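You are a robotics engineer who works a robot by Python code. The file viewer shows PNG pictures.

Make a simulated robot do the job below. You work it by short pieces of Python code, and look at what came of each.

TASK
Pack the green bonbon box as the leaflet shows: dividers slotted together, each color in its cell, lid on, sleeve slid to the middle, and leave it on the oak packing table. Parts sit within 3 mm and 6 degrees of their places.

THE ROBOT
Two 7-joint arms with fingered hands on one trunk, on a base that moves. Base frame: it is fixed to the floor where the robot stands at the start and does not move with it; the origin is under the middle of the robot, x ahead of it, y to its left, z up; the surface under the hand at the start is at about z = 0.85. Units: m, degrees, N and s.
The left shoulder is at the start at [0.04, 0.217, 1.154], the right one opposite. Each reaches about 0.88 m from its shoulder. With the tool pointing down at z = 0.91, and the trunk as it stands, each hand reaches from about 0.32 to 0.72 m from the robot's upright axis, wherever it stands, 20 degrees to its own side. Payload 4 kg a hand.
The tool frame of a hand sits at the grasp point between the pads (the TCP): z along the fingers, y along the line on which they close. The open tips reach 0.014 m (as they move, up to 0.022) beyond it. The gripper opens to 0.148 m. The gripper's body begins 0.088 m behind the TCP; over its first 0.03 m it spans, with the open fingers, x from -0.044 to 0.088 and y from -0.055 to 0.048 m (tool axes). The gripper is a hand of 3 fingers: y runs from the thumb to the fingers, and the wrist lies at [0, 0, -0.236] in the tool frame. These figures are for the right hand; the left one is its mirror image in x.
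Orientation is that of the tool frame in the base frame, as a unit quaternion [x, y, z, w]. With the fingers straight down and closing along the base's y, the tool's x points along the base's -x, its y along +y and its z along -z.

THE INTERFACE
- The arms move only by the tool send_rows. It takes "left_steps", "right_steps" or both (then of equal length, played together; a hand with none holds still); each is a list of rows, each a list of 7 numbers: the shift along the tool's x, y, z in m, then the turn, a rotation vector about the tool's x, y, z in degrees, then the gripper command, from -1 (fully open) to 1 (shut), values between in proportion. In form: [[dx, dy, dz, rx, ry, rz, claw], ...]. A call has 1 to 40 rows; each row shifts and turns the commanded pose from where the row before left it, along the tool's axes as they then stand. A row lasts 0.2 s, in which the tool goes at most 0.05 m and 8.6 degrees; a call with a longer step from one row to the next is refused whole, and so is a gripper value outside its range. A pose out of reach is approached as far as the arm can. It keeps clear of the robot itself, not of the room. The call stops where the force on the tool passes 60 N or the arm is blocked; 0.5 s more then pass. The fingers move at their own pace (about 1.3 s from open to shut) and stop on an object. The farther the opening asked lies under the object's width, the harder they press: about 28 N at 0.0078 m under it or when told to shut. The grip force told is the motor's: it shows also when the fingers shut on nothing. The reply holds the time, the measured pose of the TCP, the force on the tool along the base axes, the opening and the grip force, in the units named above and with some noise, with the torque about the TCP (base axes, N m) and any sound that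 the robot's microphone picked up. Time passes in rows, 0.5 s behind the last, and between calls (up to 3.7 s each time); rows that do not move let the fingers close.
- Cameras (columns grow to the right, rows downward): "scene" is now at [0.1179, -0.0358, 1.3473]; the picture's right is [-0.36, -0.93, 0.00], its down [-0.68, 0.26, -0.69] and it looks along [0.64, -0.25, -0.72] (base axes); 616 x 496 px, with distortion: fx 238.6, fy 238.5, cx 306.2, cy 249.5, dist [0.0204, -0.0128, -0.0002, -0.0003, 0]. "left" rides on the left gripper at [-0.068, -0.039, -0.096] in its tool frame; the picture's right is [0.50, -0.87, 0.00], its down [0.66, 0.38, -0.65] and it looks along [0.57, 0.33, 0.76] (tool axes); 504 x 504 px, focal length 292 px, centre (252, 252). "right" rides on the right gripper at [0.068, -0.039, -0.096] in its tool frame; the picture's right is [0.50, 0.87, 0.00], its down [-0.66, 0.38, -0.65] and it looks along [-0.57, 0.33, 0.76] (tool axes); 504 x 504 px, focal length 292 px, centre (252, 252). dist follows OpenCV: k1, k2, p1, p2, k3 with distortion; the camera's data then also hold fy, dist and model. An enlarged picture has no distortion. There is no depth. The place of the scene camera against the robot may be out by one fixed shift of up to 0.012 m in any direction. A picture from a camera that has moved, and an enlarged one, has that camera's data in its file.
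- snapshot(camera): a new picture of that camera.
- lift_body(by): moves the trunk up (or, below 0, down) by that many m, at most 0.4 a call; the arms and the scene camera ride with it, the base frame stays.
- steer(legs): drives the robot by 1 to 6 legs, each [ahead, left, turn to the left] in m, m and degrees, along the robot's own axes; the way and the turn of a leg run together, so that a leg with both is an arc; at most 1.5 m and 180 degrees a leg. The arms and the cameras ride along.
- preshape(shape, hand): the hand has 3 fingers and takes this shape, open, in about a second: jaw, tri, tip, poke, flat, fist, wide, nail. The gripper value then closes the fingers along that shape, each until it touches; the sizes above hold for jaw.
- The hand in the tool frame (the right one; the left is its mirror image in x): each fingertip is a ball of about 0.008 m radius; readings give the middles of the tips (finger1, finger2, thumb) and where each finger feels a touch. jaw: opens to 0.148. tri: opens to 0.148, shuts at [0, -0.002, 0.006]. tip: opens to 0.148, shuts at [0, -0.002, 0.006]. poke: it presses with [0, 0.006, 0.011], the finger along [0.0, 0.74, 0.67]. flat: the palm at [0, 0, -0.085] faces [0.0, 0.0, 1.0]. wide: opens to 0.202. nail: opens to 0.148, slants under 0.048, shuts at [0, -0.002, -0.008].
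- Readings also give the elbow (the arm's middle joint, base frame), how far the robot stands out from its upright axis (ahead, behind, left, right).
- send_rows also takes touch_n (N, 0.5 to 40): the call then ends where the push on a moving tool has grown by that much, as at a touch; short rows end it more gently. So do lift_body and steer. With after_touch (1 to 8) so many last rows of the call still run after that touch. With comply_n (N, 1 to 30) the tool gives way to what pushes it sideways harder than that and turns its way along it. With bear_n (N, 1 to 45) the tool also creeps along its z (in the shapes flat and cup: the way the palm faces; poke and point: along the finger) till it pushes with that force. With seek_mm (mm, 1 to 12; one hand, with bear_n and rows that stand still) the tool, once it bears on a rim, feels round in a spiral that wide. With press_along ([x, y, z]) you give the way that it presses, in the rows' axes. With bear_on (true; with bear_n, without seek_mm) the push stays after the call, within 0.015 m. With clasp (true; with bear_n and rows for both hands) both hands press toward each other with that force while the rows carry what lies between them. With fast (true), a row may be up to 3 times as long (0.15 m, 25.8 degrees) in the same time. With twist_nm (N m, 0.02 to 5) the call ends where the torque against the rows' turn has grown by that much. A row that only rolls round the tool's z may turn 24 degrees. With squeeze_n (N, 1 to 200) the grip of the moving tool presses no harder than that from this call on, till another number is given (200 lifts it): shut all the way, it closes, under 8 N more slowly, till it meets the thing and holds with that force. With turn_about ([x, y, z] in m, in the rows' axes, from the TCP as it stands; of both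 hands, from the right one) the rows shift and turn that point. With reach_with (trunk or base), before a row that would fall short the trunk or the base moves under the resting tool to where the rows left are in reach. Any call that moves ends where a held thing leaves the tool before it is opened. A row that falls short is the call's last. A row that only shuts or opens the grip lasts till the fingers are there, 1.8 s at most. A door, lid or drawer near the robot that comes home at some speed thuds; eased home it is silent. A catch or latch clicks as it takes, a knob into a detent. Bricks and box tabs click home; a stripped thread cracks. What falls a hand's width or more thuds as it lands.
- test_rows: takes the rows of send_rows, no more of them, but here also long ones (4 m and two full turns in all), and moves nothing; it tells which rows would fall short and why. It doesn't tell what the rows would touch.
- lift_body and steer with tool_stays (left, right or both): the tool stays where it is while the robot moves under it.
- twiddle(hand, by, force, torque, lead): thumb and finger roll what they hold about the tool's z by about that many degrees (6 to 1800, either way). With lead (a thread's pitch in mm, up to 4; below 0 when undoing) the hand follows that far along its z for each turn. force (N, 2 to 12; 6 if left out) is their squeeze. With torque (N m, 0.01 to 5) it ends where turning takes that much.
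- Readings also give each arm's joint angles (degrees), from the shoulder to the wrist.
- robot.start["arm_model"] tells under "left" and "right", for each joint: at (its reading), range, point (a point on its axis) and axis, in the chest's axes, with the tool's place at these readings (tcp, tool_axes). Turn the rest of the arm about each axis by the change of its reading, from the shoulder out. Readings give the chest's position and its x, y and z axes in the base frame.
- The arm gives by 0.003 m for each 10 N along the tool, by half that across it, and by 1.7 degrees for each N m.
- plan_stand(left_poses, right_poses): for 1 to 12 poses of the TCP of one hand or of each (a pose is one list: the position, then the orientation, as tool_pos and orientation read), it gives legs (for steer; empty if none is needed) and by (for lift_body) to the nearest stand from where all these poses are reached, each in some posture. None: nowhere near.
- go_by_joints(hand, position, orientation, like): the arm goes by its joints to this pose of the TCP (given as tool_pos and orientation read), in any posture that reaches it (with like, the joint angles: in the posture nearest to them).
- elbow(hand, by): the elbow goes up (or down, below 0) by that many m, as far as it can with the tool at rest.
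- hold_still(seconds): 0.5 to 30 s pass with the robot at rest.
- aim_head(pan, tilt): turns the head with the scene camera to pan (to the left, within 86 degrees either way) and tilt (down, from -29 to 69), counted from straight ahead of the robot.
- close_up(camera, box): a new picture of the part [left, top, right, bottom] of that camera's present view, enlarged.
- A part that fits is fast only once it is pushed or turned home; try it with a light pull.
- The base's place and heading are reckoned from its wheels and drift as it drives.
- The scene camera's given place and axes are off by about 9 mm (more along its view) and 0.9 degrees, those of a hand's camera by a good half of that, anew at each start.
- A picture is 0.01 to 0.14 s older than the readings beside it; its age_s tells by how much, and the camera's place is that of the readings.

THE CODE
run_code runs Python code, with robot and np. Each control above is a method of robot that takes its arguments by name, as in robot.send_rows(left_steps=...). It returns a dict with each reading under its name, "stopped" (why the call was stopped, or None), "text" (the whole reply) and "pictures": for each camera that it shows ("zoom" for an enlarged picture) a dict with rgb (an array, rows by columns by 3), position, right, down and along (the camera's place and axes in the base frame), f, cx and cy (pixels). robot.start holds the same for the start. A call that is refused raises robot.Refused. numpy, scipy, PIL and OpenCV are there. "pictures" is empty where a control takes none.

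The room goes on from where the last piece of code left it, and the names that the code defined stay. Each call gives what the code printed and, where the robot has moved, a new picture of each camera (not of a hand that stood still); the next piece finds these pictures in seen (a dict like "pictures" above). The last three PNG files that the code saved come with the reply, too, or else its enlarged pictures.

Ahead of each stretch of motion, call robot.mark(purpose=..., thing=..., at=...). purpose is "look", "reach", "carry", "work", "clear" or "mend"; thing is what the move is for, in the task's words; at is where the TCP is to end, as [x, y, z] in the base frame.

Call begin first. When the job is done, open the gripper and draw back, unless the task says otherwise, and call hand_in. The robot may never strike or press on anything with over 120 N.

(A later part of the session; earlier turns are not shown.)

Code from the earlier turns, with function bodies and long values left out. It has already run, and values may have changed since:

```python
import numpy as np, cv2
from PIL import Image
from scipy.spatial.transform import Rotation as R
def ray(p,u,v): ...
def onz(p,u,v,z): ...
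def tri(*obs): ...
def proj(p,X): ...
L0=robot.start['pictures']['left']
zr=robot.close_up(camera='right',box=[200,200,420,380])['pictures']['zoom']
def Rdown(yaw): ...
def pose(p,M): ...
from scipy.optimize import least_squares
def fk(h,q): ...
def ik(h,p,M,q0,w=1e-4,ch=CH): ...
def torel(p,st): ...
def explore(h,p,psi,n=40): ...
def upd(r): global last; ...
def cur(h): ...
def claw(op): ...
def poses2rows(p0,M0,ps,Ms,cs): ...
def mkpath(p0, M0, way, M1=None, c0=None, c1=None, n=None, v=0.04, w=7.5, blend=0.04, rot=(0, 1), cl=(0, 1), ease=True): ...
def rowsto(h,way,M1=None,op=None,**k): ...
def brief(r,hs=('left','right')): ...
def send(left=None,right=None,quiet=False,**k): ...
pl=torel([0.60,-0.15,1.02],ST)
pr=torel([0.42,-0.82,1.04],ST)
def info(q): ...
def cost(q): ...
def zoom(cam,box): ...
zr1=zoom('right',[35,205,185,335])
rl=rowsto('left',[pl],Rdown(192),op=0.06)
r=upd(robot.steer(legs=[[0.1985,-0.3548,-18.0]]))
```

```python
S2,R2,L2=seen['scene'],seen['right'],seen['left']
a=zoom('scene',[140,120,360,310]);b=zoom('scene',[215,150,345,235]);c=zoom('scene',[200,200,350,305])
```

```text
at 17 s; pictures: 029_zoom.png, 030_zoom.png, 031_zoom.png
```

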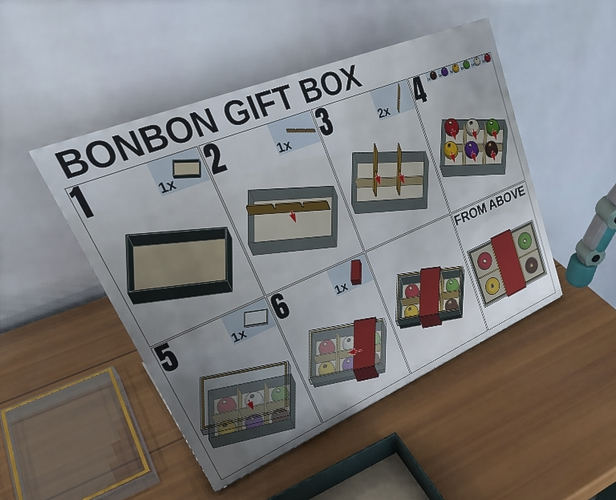

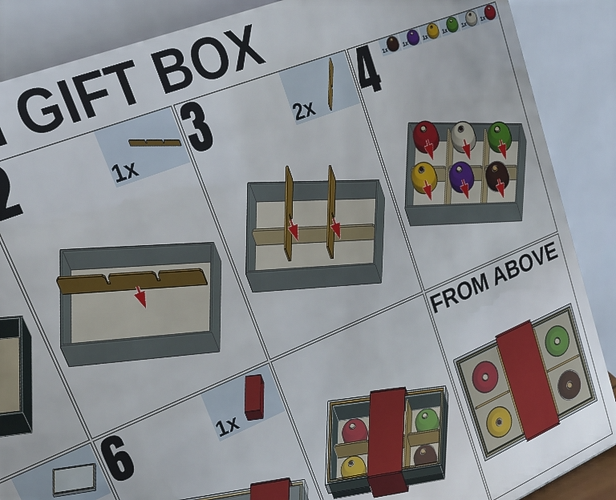

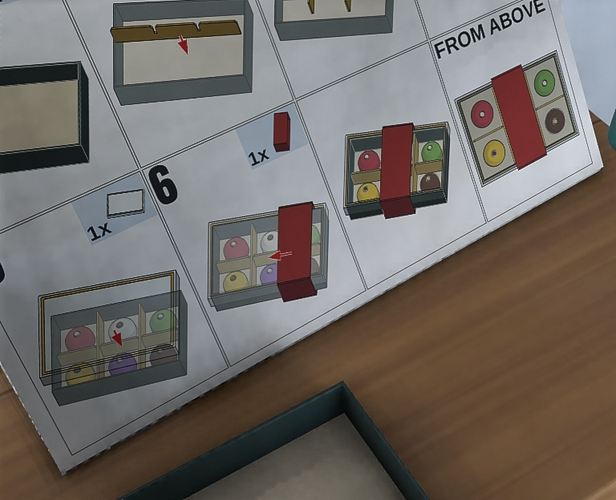

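```python
robot.mark(purpose='look',thing='dividers, bonbons and box',at=[0.594,-0.146,1.02])
r=upd(robot.aim_head(pan=18,tilt=52));brief(r)
S3=r['pictures']['scene']
print({k:v for k,v in S3.items() if k!='rgb'})
print(proj(S3,[[0.476,-0.54,0.87],[0.59,-0.145,0.87],[0.72,-0.17,0.87],[0.70,-0.39,0.87],[0.87,-0.22,0.87]]))
```

```text
t 18.9 stopped None
left [0.595, -0.1483, 1.0223] psi 173.84 z [-0.0016 -0.0042 -1.    ] F [0.4, -0.1, 1.4] M [-0.01, 0.0, -0.02] op 0.0583 gf 0.0 q [112.7, 72.6, -95.3, 123.0, -118.7, 124.1, 20.1] el [0.47, 0.0966, 1.2037]
right [0.4147, -0.8175, 1.041] psi 129.73 z [-0.0007  0.0019 -1.    ] F [0.7, 0.1, 0.8] M [-0.03, -0.03, -0.04] op 0.148 gf 0.0 q [92.5, 62.9, -68.0, 116.6, -134.5, 143.9, 31.3] el [0.1925, -0.9524, 1.1749]
Traceback (most recent call last):
  File "code13", line 4, in <module>
    S3=r['pictures']['scene']
       ~~~~~~~~~~~~~^^^^^^^^^
KeyError: 'scene'
at 19 s; pictures: scene
```

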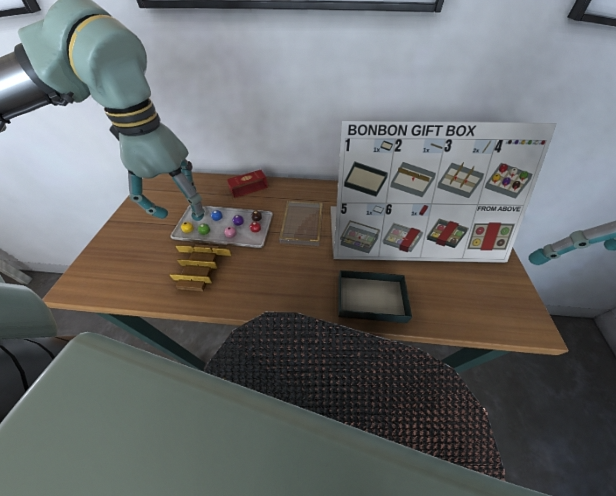

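```python
from PIL import ImageDraw
Z={}
def snap(cam): return robot.snapshot(camera=cam)['pictures'][cam]
def zc(name,cam,c,w,h=None):
    h=h or (w*496/616 if cam=='scene' else w)
    W,H=(616,496) if cam=='scene' else (504,504)
    l=min(max(c[0]-w/2,0),W-w);t=min(max(c[1]-h/2,0),H-h)
    p=zoom(cam,[l,t,l+w,t+h]);p['cam']=cam;Z[name]=p;return p
def show(name,fn=None,s=2,pts=None,lines=None,grid=True,crop=None,gain=1.0):
    p=Z[name] if isinstance(name,str) else name
    a=np.clip(255*(p['rgb']/255.)**(1/gain),0,255).astype(np.uint8);im=Image.fromarray(a);x0=y0=0
    if crop: im=im.crop(crop);x0,y0=crop[:2]
    im=im.resize((im.width*s,im.height*s),Image.BICUBIC);d=ImageDraw.Draw(im)
    T=lambda u,v:((u-x0+0.5)*s-0.5,(v-y0+0.5)*s-0.5)
    if pts is not None:
        for u,v in pts:
            x,y=T(u,v);d.line([x-5,y,x+5,y],fill=(255,0,255));d.line([x,y-5,x,y+5],fill=(255,0,255))
    if lines is not None:
        for a_,b_ in lines: d.line([*T(*a_),*T(*b_)],fill=(255,0,255))
    im.save((fn or (name if isinstance(name,str) else 'img'))+'.png')
S3=snap('scene');L3=snap('left');R3=snap('right')
for p in (S3,L3,R3): print({k:v for k,v in p.items() if k!='rgb'})
zc('s_rack','scene',(205,262),90);zc('l_rack','left',(212,110),200);zc('s_tray','scene',(222,224),104)
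for k in ('s_rack','l_rack','s_tray'): show(k); print({a:b for a,b in Z[k].items() if a!='rgb'})
```

```text
{'position': array([ 0.2501, -0.3854,  1.3363]), 'right': array([-0.0047, -1.    , -0.0009]), 'down': array([-0.7901,  0.0043, -0.6129]), 'along': array([ 0.6129, -0.0022, -0.7902]), 'f': 238.6, 'cx': 306.2, 'cy': 249.5, 'fy': 238.5, 'dist': array([ 0.0204, -0.0128, -0.0002, -0.0003,  0.    ]), 'model': 'radial', 'age_s': 0.029}
{'position': array([ 0.6412, -0.0858,  1.1156]), 'right': array([ 0.807 , -0.5906, -0.0005]), 'down': array([-0.4457, -0.6096,  0.6556]), 'along': array([-0.3875, -0.5289, -0.7551]), 'f': 292.4, 'cx': 252.0, 'cy': 252.0, 'age_s': 0.035}
{'position': array([ 0.3875, -0.8897,  1.1358]), 'right': array([-0.9383,  0.346 ,  0.0006]), 'down': array([0.2616, 0.708 , 0.656 ]), 'along': array([ 0.2265,  0.6156, -0.7548]), 'f': 292.4, 'cx': 252.0, 'cy': 252.0, 'age_s': 0.044}
{'position': array([ 0.2501, -0.3854,  1.3363]), 'right': array([-0.0047, -1.    , -0.0009]), 'down': array([-0.7901,  0.0043, -0.6129]), 'along': array([ 0.6129, -0.0022, -0.7902]), 'f': 1648.5, 'cx': 1003.5, 'cy': 163.9, 'age_s': 0.029, 'cam': 'scene'}
{'position': array([ 0.6412, -0.0858,  1.1156]), 'right': array([ 0.807 , -0.5906, -0.0005]), 'down': array([-0.4457, -0.6096,  0.6556]), 'along': array([-0.3875, -0.5289, -0.7551]), 'f': 736.8, 'cx': 352.8, 'cy': 609.8, 'age_s': 0.035, 'cam': 'left'}
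{'position': array([ 0.2501, -0.3854,  1.3363]), 'right': array([-0.0047, -1.    , -0.0009]), 'down': array([-0.7901,  0.0043, -0.6129]), 'along': array([ 0.6129, -0.0022, -0.7902]), 'f': 1422.3, 'cx': 807.2, 'cy': 401.8, 'age_s': 0.029, 'cam': 'scene'}
at 19 s; pictures: s_rack.png, l_rack.png, s_tray.png
```

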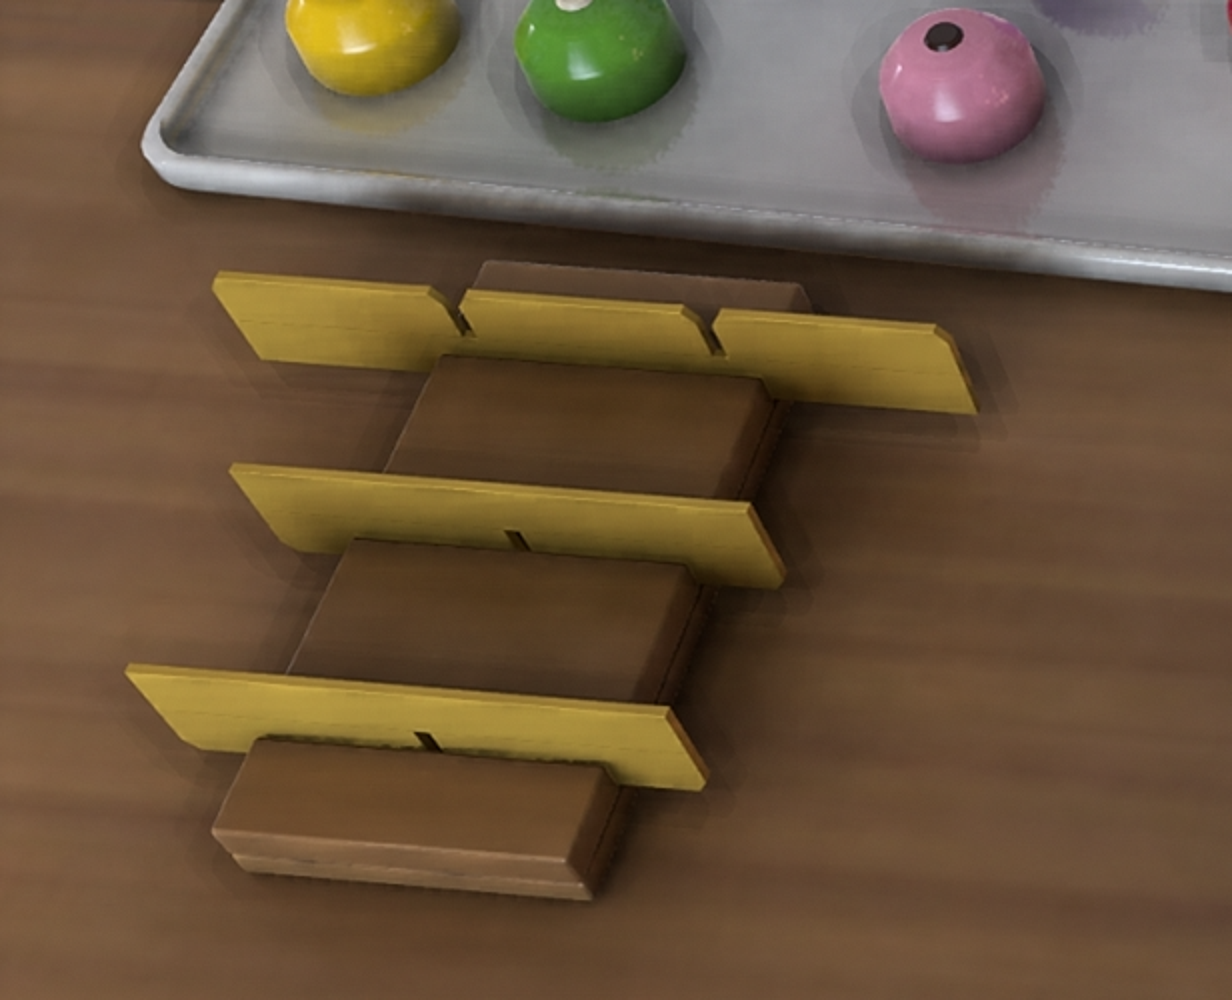

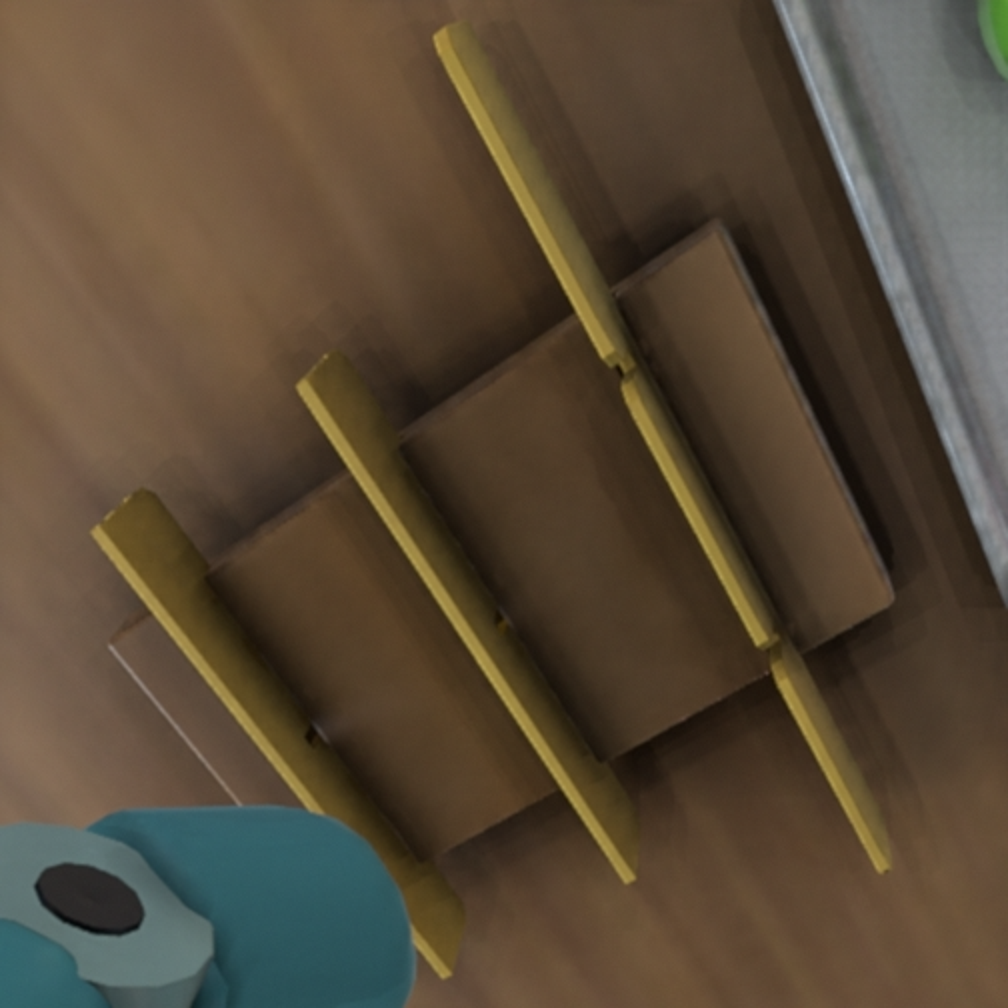

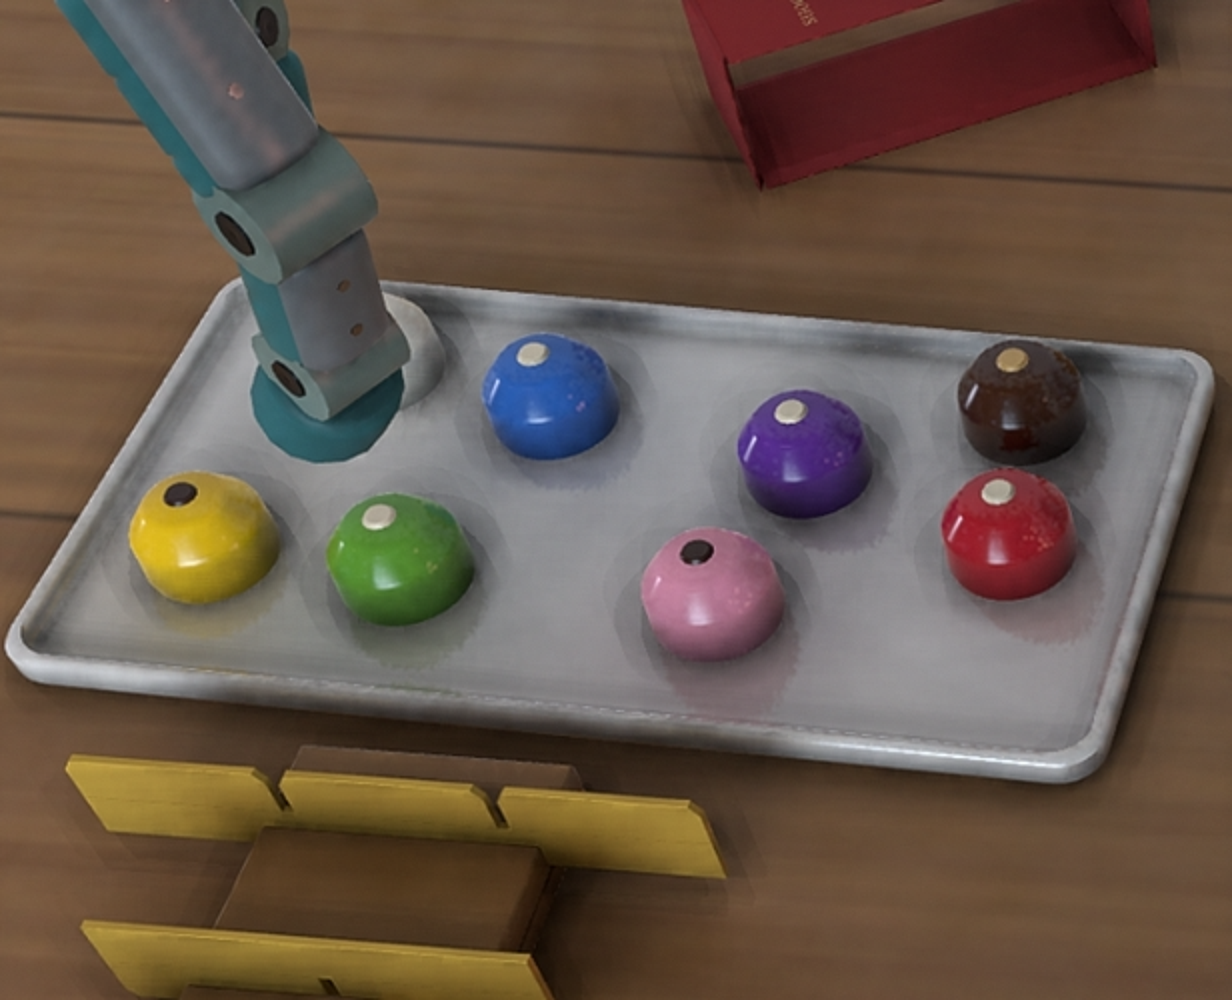

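```python
zc('s_box','scene',(375,296),100);zc('l_box','left',(327,358),100);zc('r_box','right',(278,311),100)
for k in ('s_box','l_box','r_box'): show(k,gain=1.5)
```

```text
at 19 s; pictures: s_box.png, l_box.png, r_box.png
```

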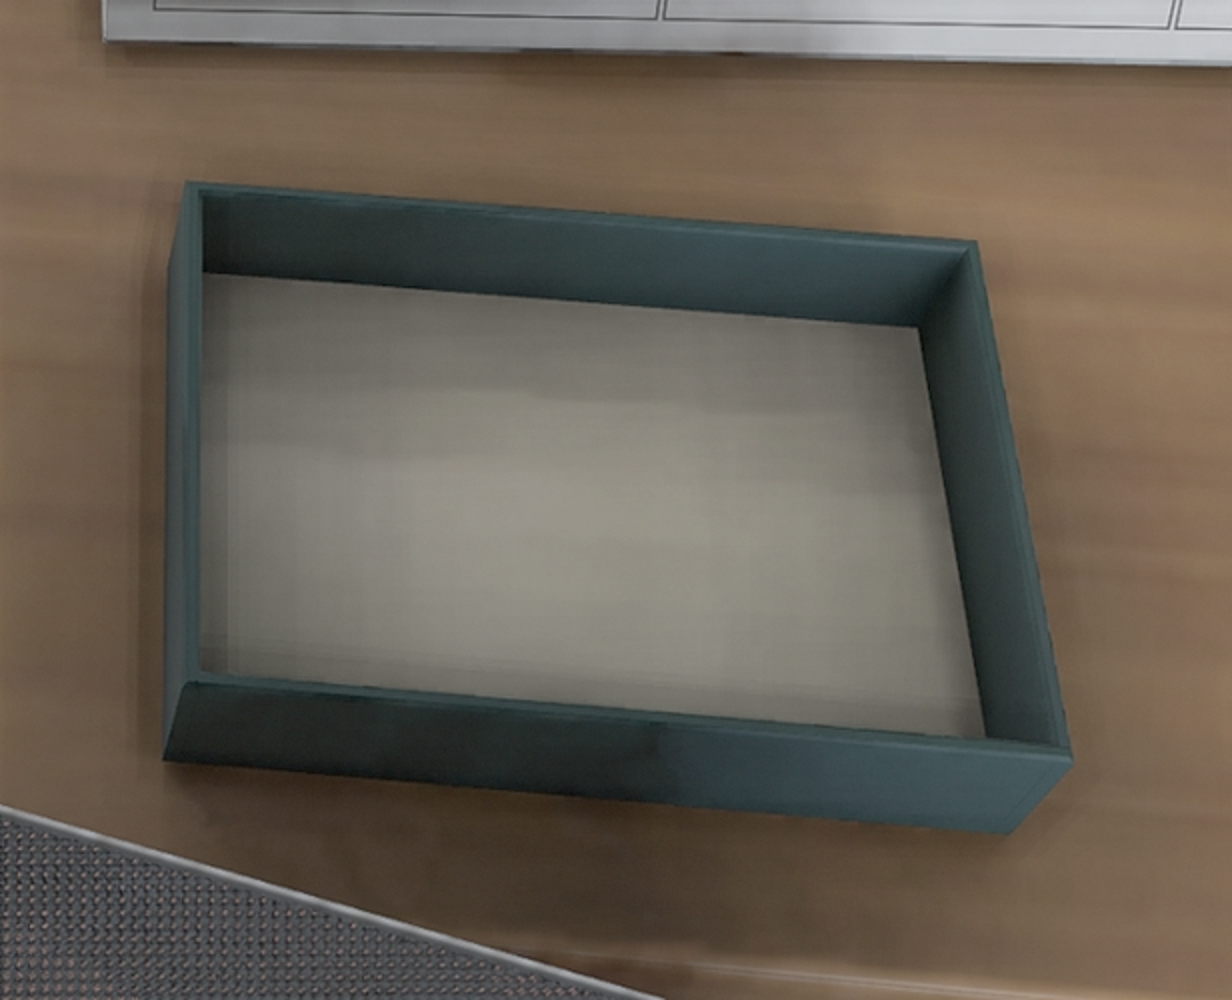

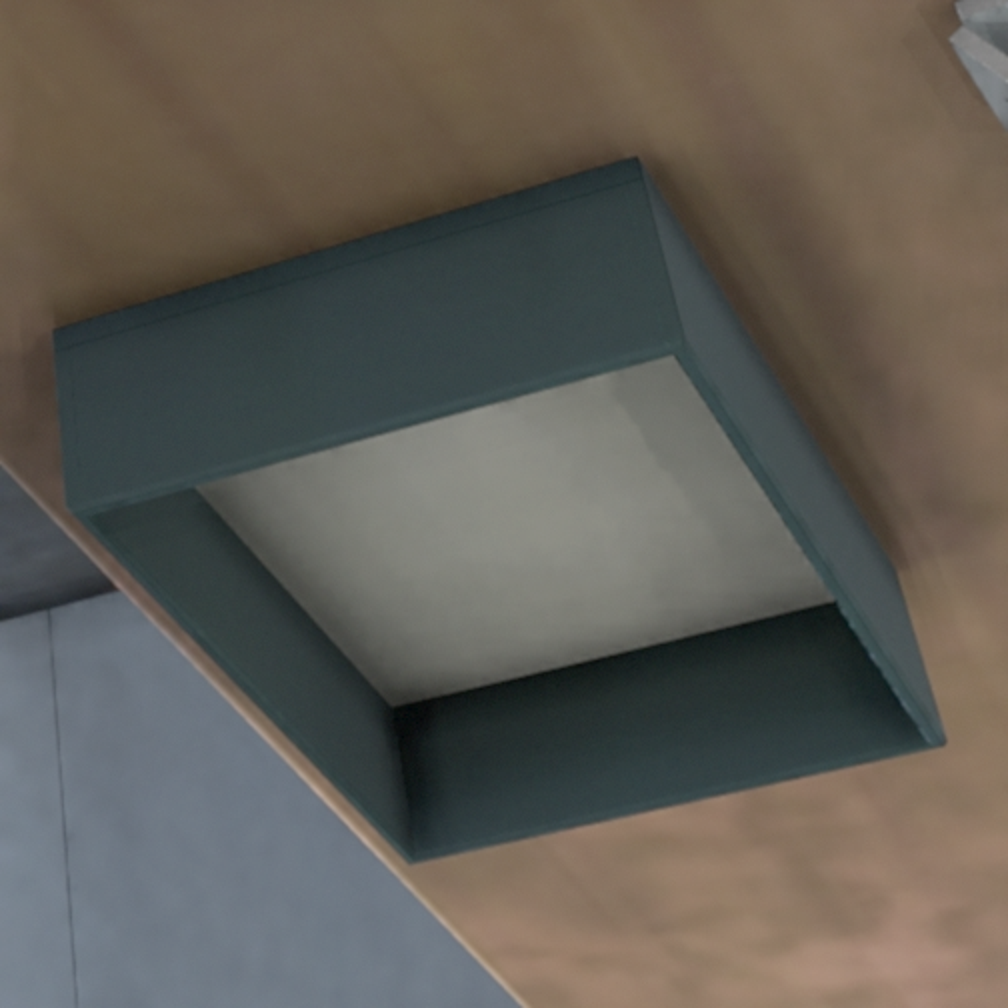

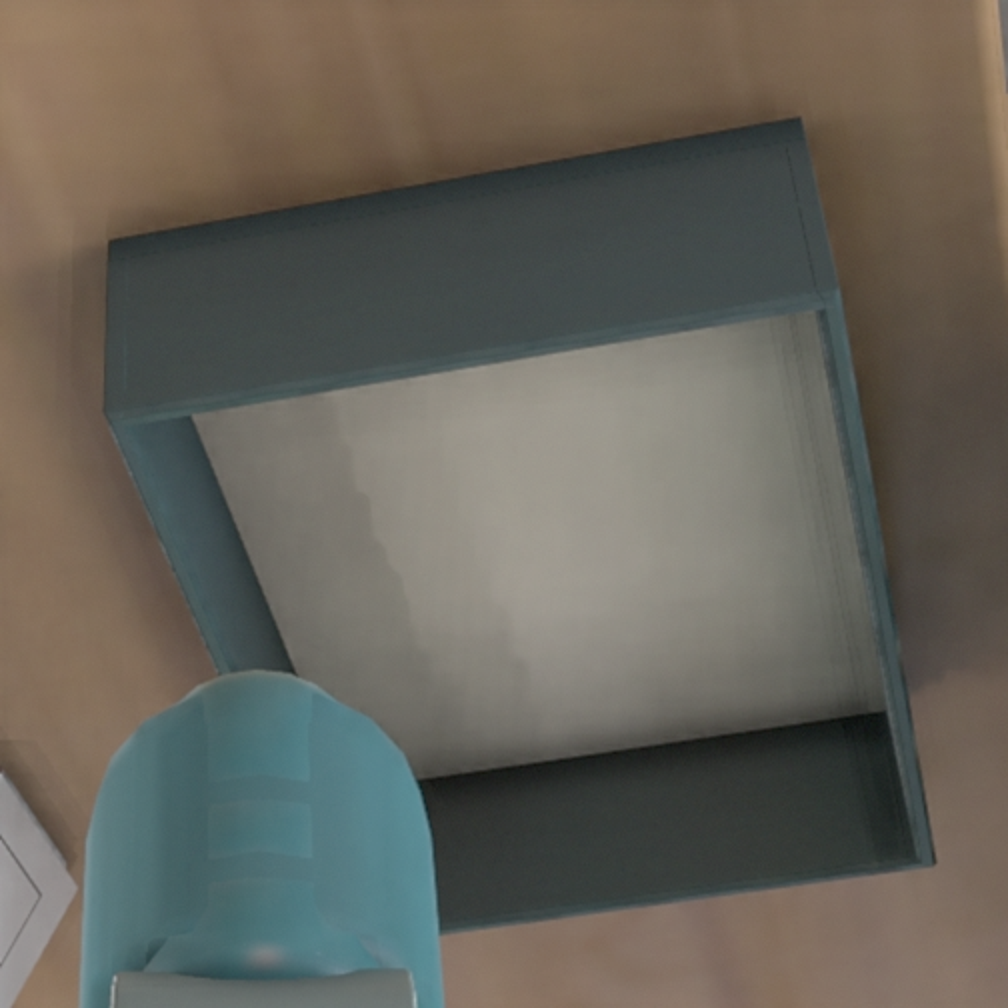

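```python
zc('l_tray','left',(398,92),184);zc('s_lid','scene',(305,228),100);zc('l_lid','left',(430,270),140)
for k in ('l_tray','s_lid','l_lid'): show(k,gain=1.2)
```

```text
at 19 s; pictures: l_tray.png, s_lid.png, l_lid.png
```

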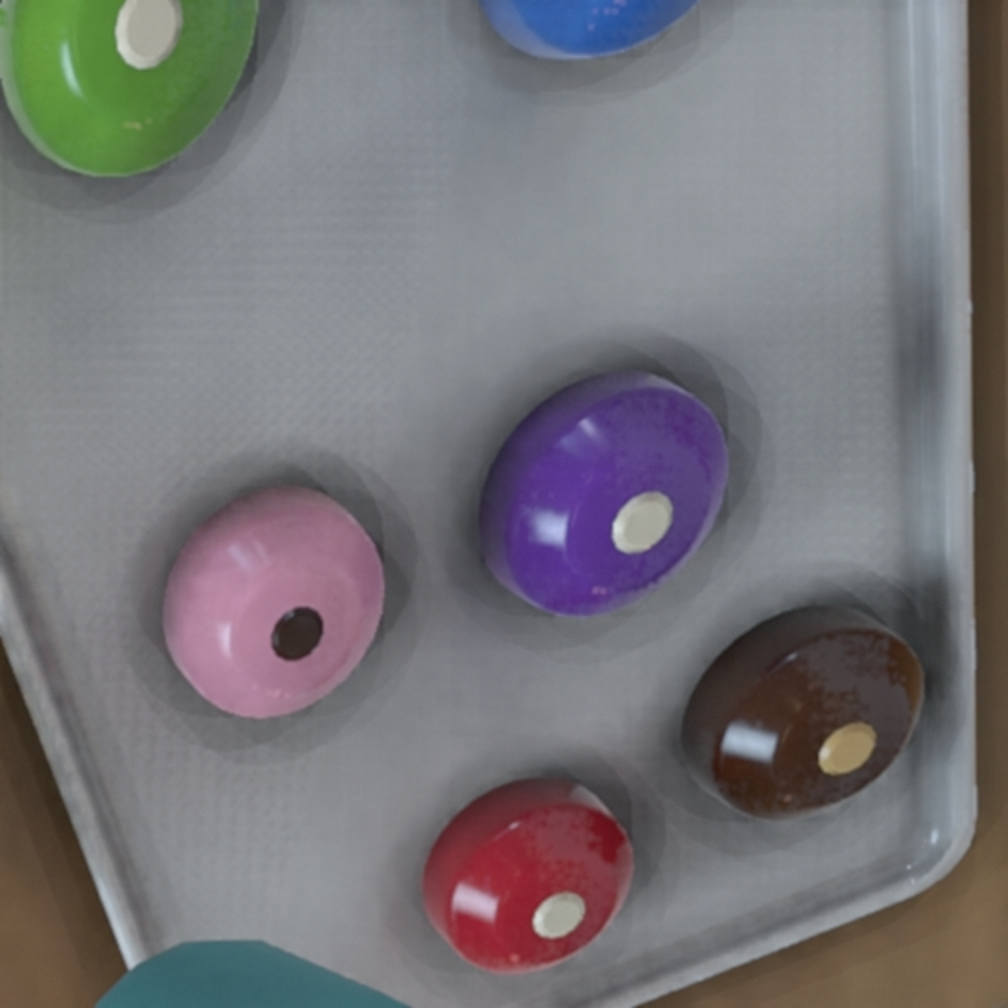

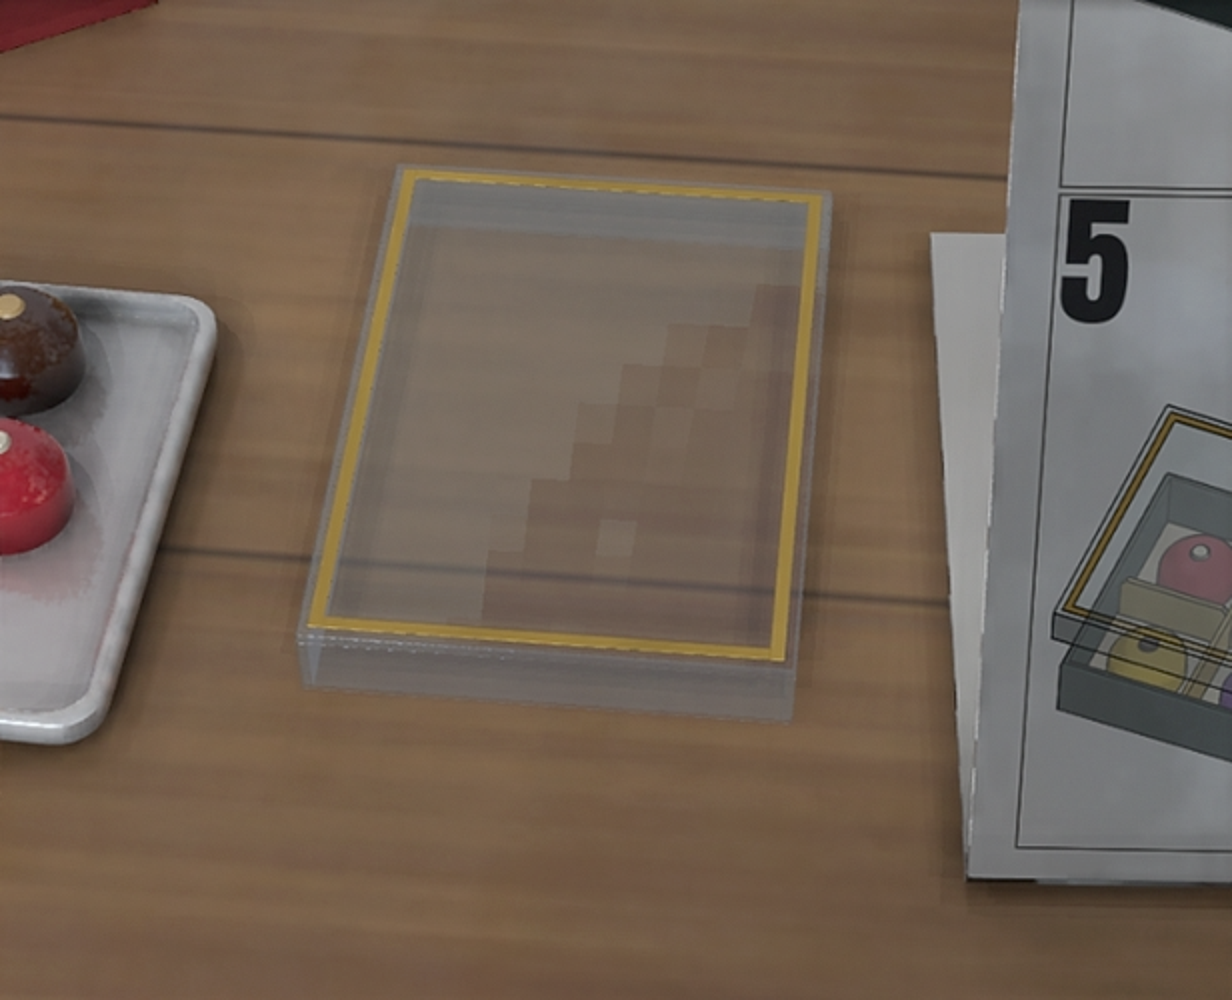

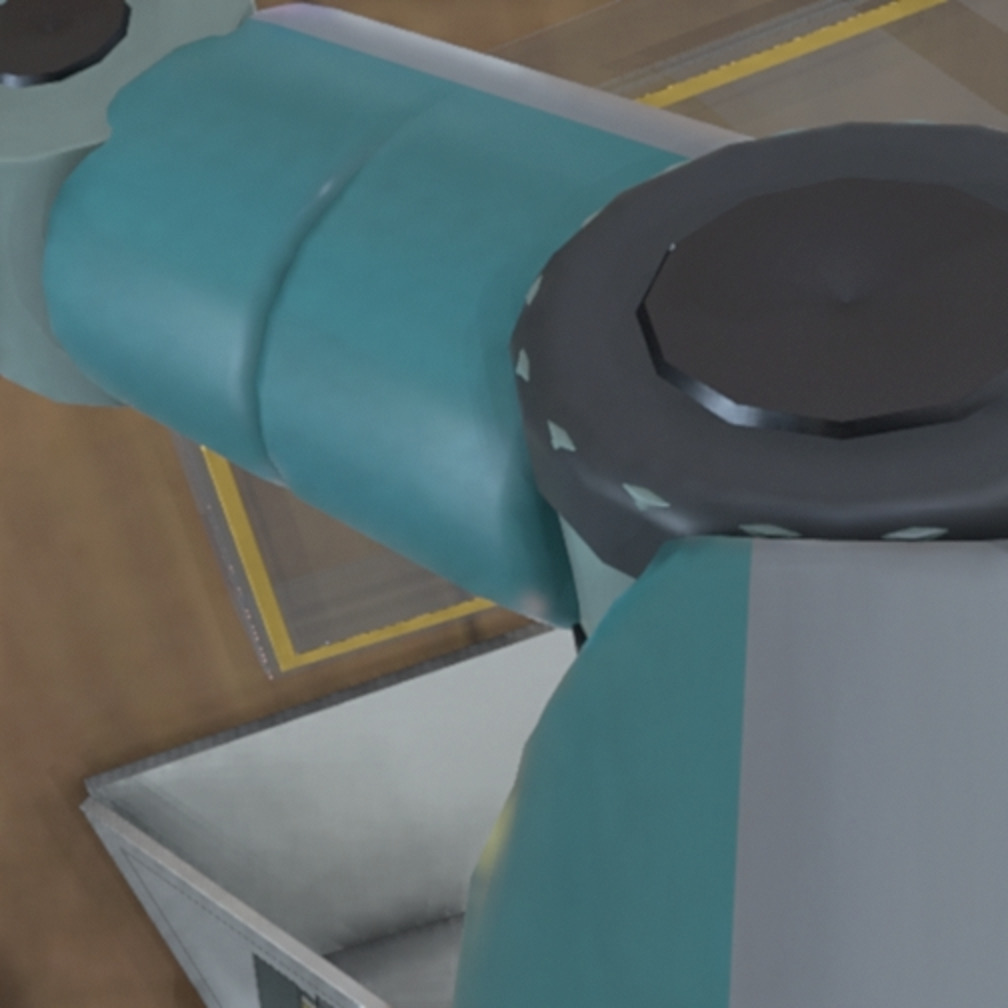

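```python
OBS=[]
def ob(view,s=2,**pts):
    for k,(x,y) in pts.items(): OBS.append((view,k,x/s,y/s))
ob('s_box',bTFL=(186,182),bTFR=(976,241),bTNL=(184,683),bTNR=(1073,760),bBNL=(163,760),bBNR=(1008,834),bIFR=(918,327),leafBL=(104,40))
ob('l_box',bBNL=(54,329),bBFL=(638,157),bTNL=(69,511),bTFL=(684,343),bTNR=(411,863),bTFR=(945,744),bINR=(394,707))
ob('r_box',bBFR=(109,240),bBNR=(801,118),bTFR=(104,415),bTNR=(839,290),bTNL=(935,864),leafBL=(77,886))
ob('s_lid',leafBL=(968,877),lidNR=(784,661));ob('l_lid',leafBL=(82,806),lidNR=(281,671))
ob('s_tray',green=(378,516),purple=(790,410),pink=(696,551),brown=(1013,359),red=(997,491))
ob('l_tray',green=(149,32),purple=(642,522),pink=(297,633),brown=(847,749),red=(559,915))
ob('s_rack',s1L=(233,466),s1R=(750,504),s2L=(128,667),s2R=(669,709),rFL=(486,262),rFR=(799,284),rNL=(214,831),lgL=(218,273),lgR=(936,324),lga=(430,287),lgc=(682,305))
ob('l_rack',s1L=(304,385),s1R=(630,880),s2L=(99,532),s2R=(447,975),rFL=(718,224),rFR=(890,596),rNL=(110,646),lgL=(440,40),lgR=(885,868),lga=(610,358),lgc=(765,642))
CAL={c:np.zeros(6) for c in('scene','left','right')}
def fix(p,cam=None,cal=None,extra=None):
    cam=cam or p['cam'];c=(cal or CAL)[cam]
    if extra is not None: c=c+extra
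    A=np.stack([p['right'],p['down'],p['along']],1);u,_,vt=np.linalg.svd(A);A=u@vt
    B=A@R.from_rotvec(c[3:]).as_matrix();q=dict(p)
    q['position']=np.array(p['position'])+A@c[:3];q['right'],q['down'],q['along']=B[:,0],B[:,1],B[:,2];return q
def boxpt(b,k):
    cx,cy,yaw,Lb,Wb,Hb,z0,tw,tf=b
    sx=1 if k[2]=='F' else -1;sy=1 if k[3]=='L' else -1
    ins=tw if k[1]=='I' else 0
    x,y=sx*(Wb/2-ins),sy*(Lb/2-ins);z={'T':Hb,'B':0,'I':tf}[k[1]]
    return np.array([cx+x*np.cos(yaw)-y*np.sin(yaw),cy+x*np.sin(yaw)+y*np.cos(yaw),z0+z])
BOX=np.array([0.47,-0.54,np.radians(-5),0.141,0.097,0.03,0.85,0.002,0.002]);PT={}
LEVEL=[['s1L','s1R','s2L','s2R','lgL','lgR','lga','lgc'],['green','purple','pink','brown','red','yellow','white','blue'],['rFL','rFR','rNL']]
EXTRA=[]
def isbox(k): return k[0]=='b' and k[1] in 'TBI' and len(k)==4
def posekey(v): return (Z[v]['cam'],Z[v].get('grp',0))
def BA(verbose=True):
    global BOX
    names=sorted({k for v,k,_,_ in OBS if not isbox(k) and sum(o[1]==k for o in OBS)>1})
    for k in names:
        if k not in PT: PT[k]=tri(*[(fix(Z[v]),x,y) for v,kk,x,y in OBS if kk==k])[0]
    keys=sorted({posekey(o[0]) for o in OBS});use=[o for o in OBS if isbox(o[1]) or o[1] in names]
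    x0=np.r_[CAL['scene'],CAL['left'],CAL['right'],BOX,np.zeros(6*len(keys)),np.concatenate([PT[k] for k in names])]
    def un(x):
        n=27+6*len(keys)
        return dict(scene=x[:6],left=x[6:12],right=x[12:18]),x[18:27],{k:x[27+6*i:33+6*i] for i,k in enumerate(keys)},{k:x[n+3*i:n+3*i+3] for i,k in enumerate(names)}
    def f(x,det=False):
        cal,b,ex,P=un(x);V={v:fix(Z[v],cal=cal,extra=ex[posekey(v)]) for v in {o[0] for o in use}};e=[]
        for v,k,u,w in use: e+=list((proj(V[v],boxpt(b,k) if isbox(k) else P[k])[0]-[u,w])/1.0)
        if det: return np.array(e).reshape(-1,2)
        e+=list(cal['scene']/([0.009]*3+[0.01]*3))+list(cal['left']/([0.003]*3+[0.006]*3))+list(cal['right']/([0.003]*3+[0.006]*3))
        for k in keys: e+=list(ex[k]/([0.0003]*3+[0.0015]*3))
        for g in LEVEL:
            zs=np.array([P[k][2] for k in g if k in P]);e+=list((zs-zs.mean())/0.0003) if len(zs) else []
        e+=[(b[7]-0.002)/0.001,(b[8]-0.002)/0.001]
        for fn in EXTRA: e+=list(fn(cal,b,P))
        return np.array(e)
    s=least_squares(f,x0,x_scale=0.001,loss='soft_l1',f_scale=2.0);cal,BOX,ex,P=un(s.x);CAL.update(cal);PT.update(P)
    sd=np.sqrt(np.diag(np.linalg.inv(s.jac.T@s.jac)))
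    if verbose:
        for i,c in enumerate(CAL): print(c,'mm',(CAL[c][:3]*1000).round(1),'deg',np.degrees(CAL[c][3:]).round(2),'sd',(sd[6*i:6*i+3]*1000).round(1))
        print('box',BOX,'yaw',np.degrees(BOX[2]),'sd',sd[18:27]*1000)
        E=f(s.x,True);print('rms',np.sqrt((E**2).mean()),[(o[0],o[1],e.round(1).tolist()) for o,e in zip(use,E) if np.abs(e).max()>2])
    return ex
ex=BA()
for k,v in PT.items(): print(k,v)
```

```text
scene mm [-1.6 11.7 -9.3] deg [0.   0.5  0.59] sd [3.  2.9 2.9]
left mm [-0.1  1.8 -1.2] deg [-0.02 -0.36 -0.38] sd [2.6 2.8 2.6]
right mm [-1.7 -0.8  2.2] deg [-0.28  0.37  0.32] sd [2.7 2.7 2.8]
box [ 0.4704 -0.53   -0.1099  0.141   0.0972  0.0312  0.8524  0.0022  0.0038] yaw -6.297966849929378 sd [2.3084 2.238  3.7838 0.7988 0.5481 0.2826 2.8093 0.4051 0.5514]
rms 0.5113537232796976 []
brown [ 0.725  -0.2525  0.8768]
green [ 0.6778 -0.1177  0.8769]
leafBL [ 0.5768 -0.4573  0.8577]
lgL [ 0.6064 -0.073   0.8815]
lgR [ 0.5919 -0.2029  0.8817]
lga [ 0.6018 -0.1126  0.8818]
lgc [ 0.597  -0.1579  0.8818]
lidNR [ 0.6227 -0.4223  0.8707]
pink [ 0.6659 -0.1896  0.8767]
purple [ 0.7091 -0.2034  0.8768]
rFL [ 0.6219 -0.1106  0.8646]
rFR [ 0.615  -0.1694  0.8647]
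rNL [ 0.5031 -0.0982  0.8648]
red [ 0.6828 -0.2538  0.8768]
s1L [ 0.5641 -0.0896  0.8816]
s1R [ 0.5542 -0.1785  0.8817]
s2L [ 0.5243 -0.0851  0.8816]
s2R [ 0.5145 -0.1741  0.8816]
at 19 s; pictures: none, as the robot has not moved
```

```python
zr['cam']='right';zr1['cam']='right';Z['r_old0']=zr;Z['r_old1']=zr1
show('r_old0');show('r_old1')
L0['cam']='left';show(L0,'L0',gain=1.3)
```

```text
at 19 s; pictures: r_old0.png, r_old1.png, L0.png
```

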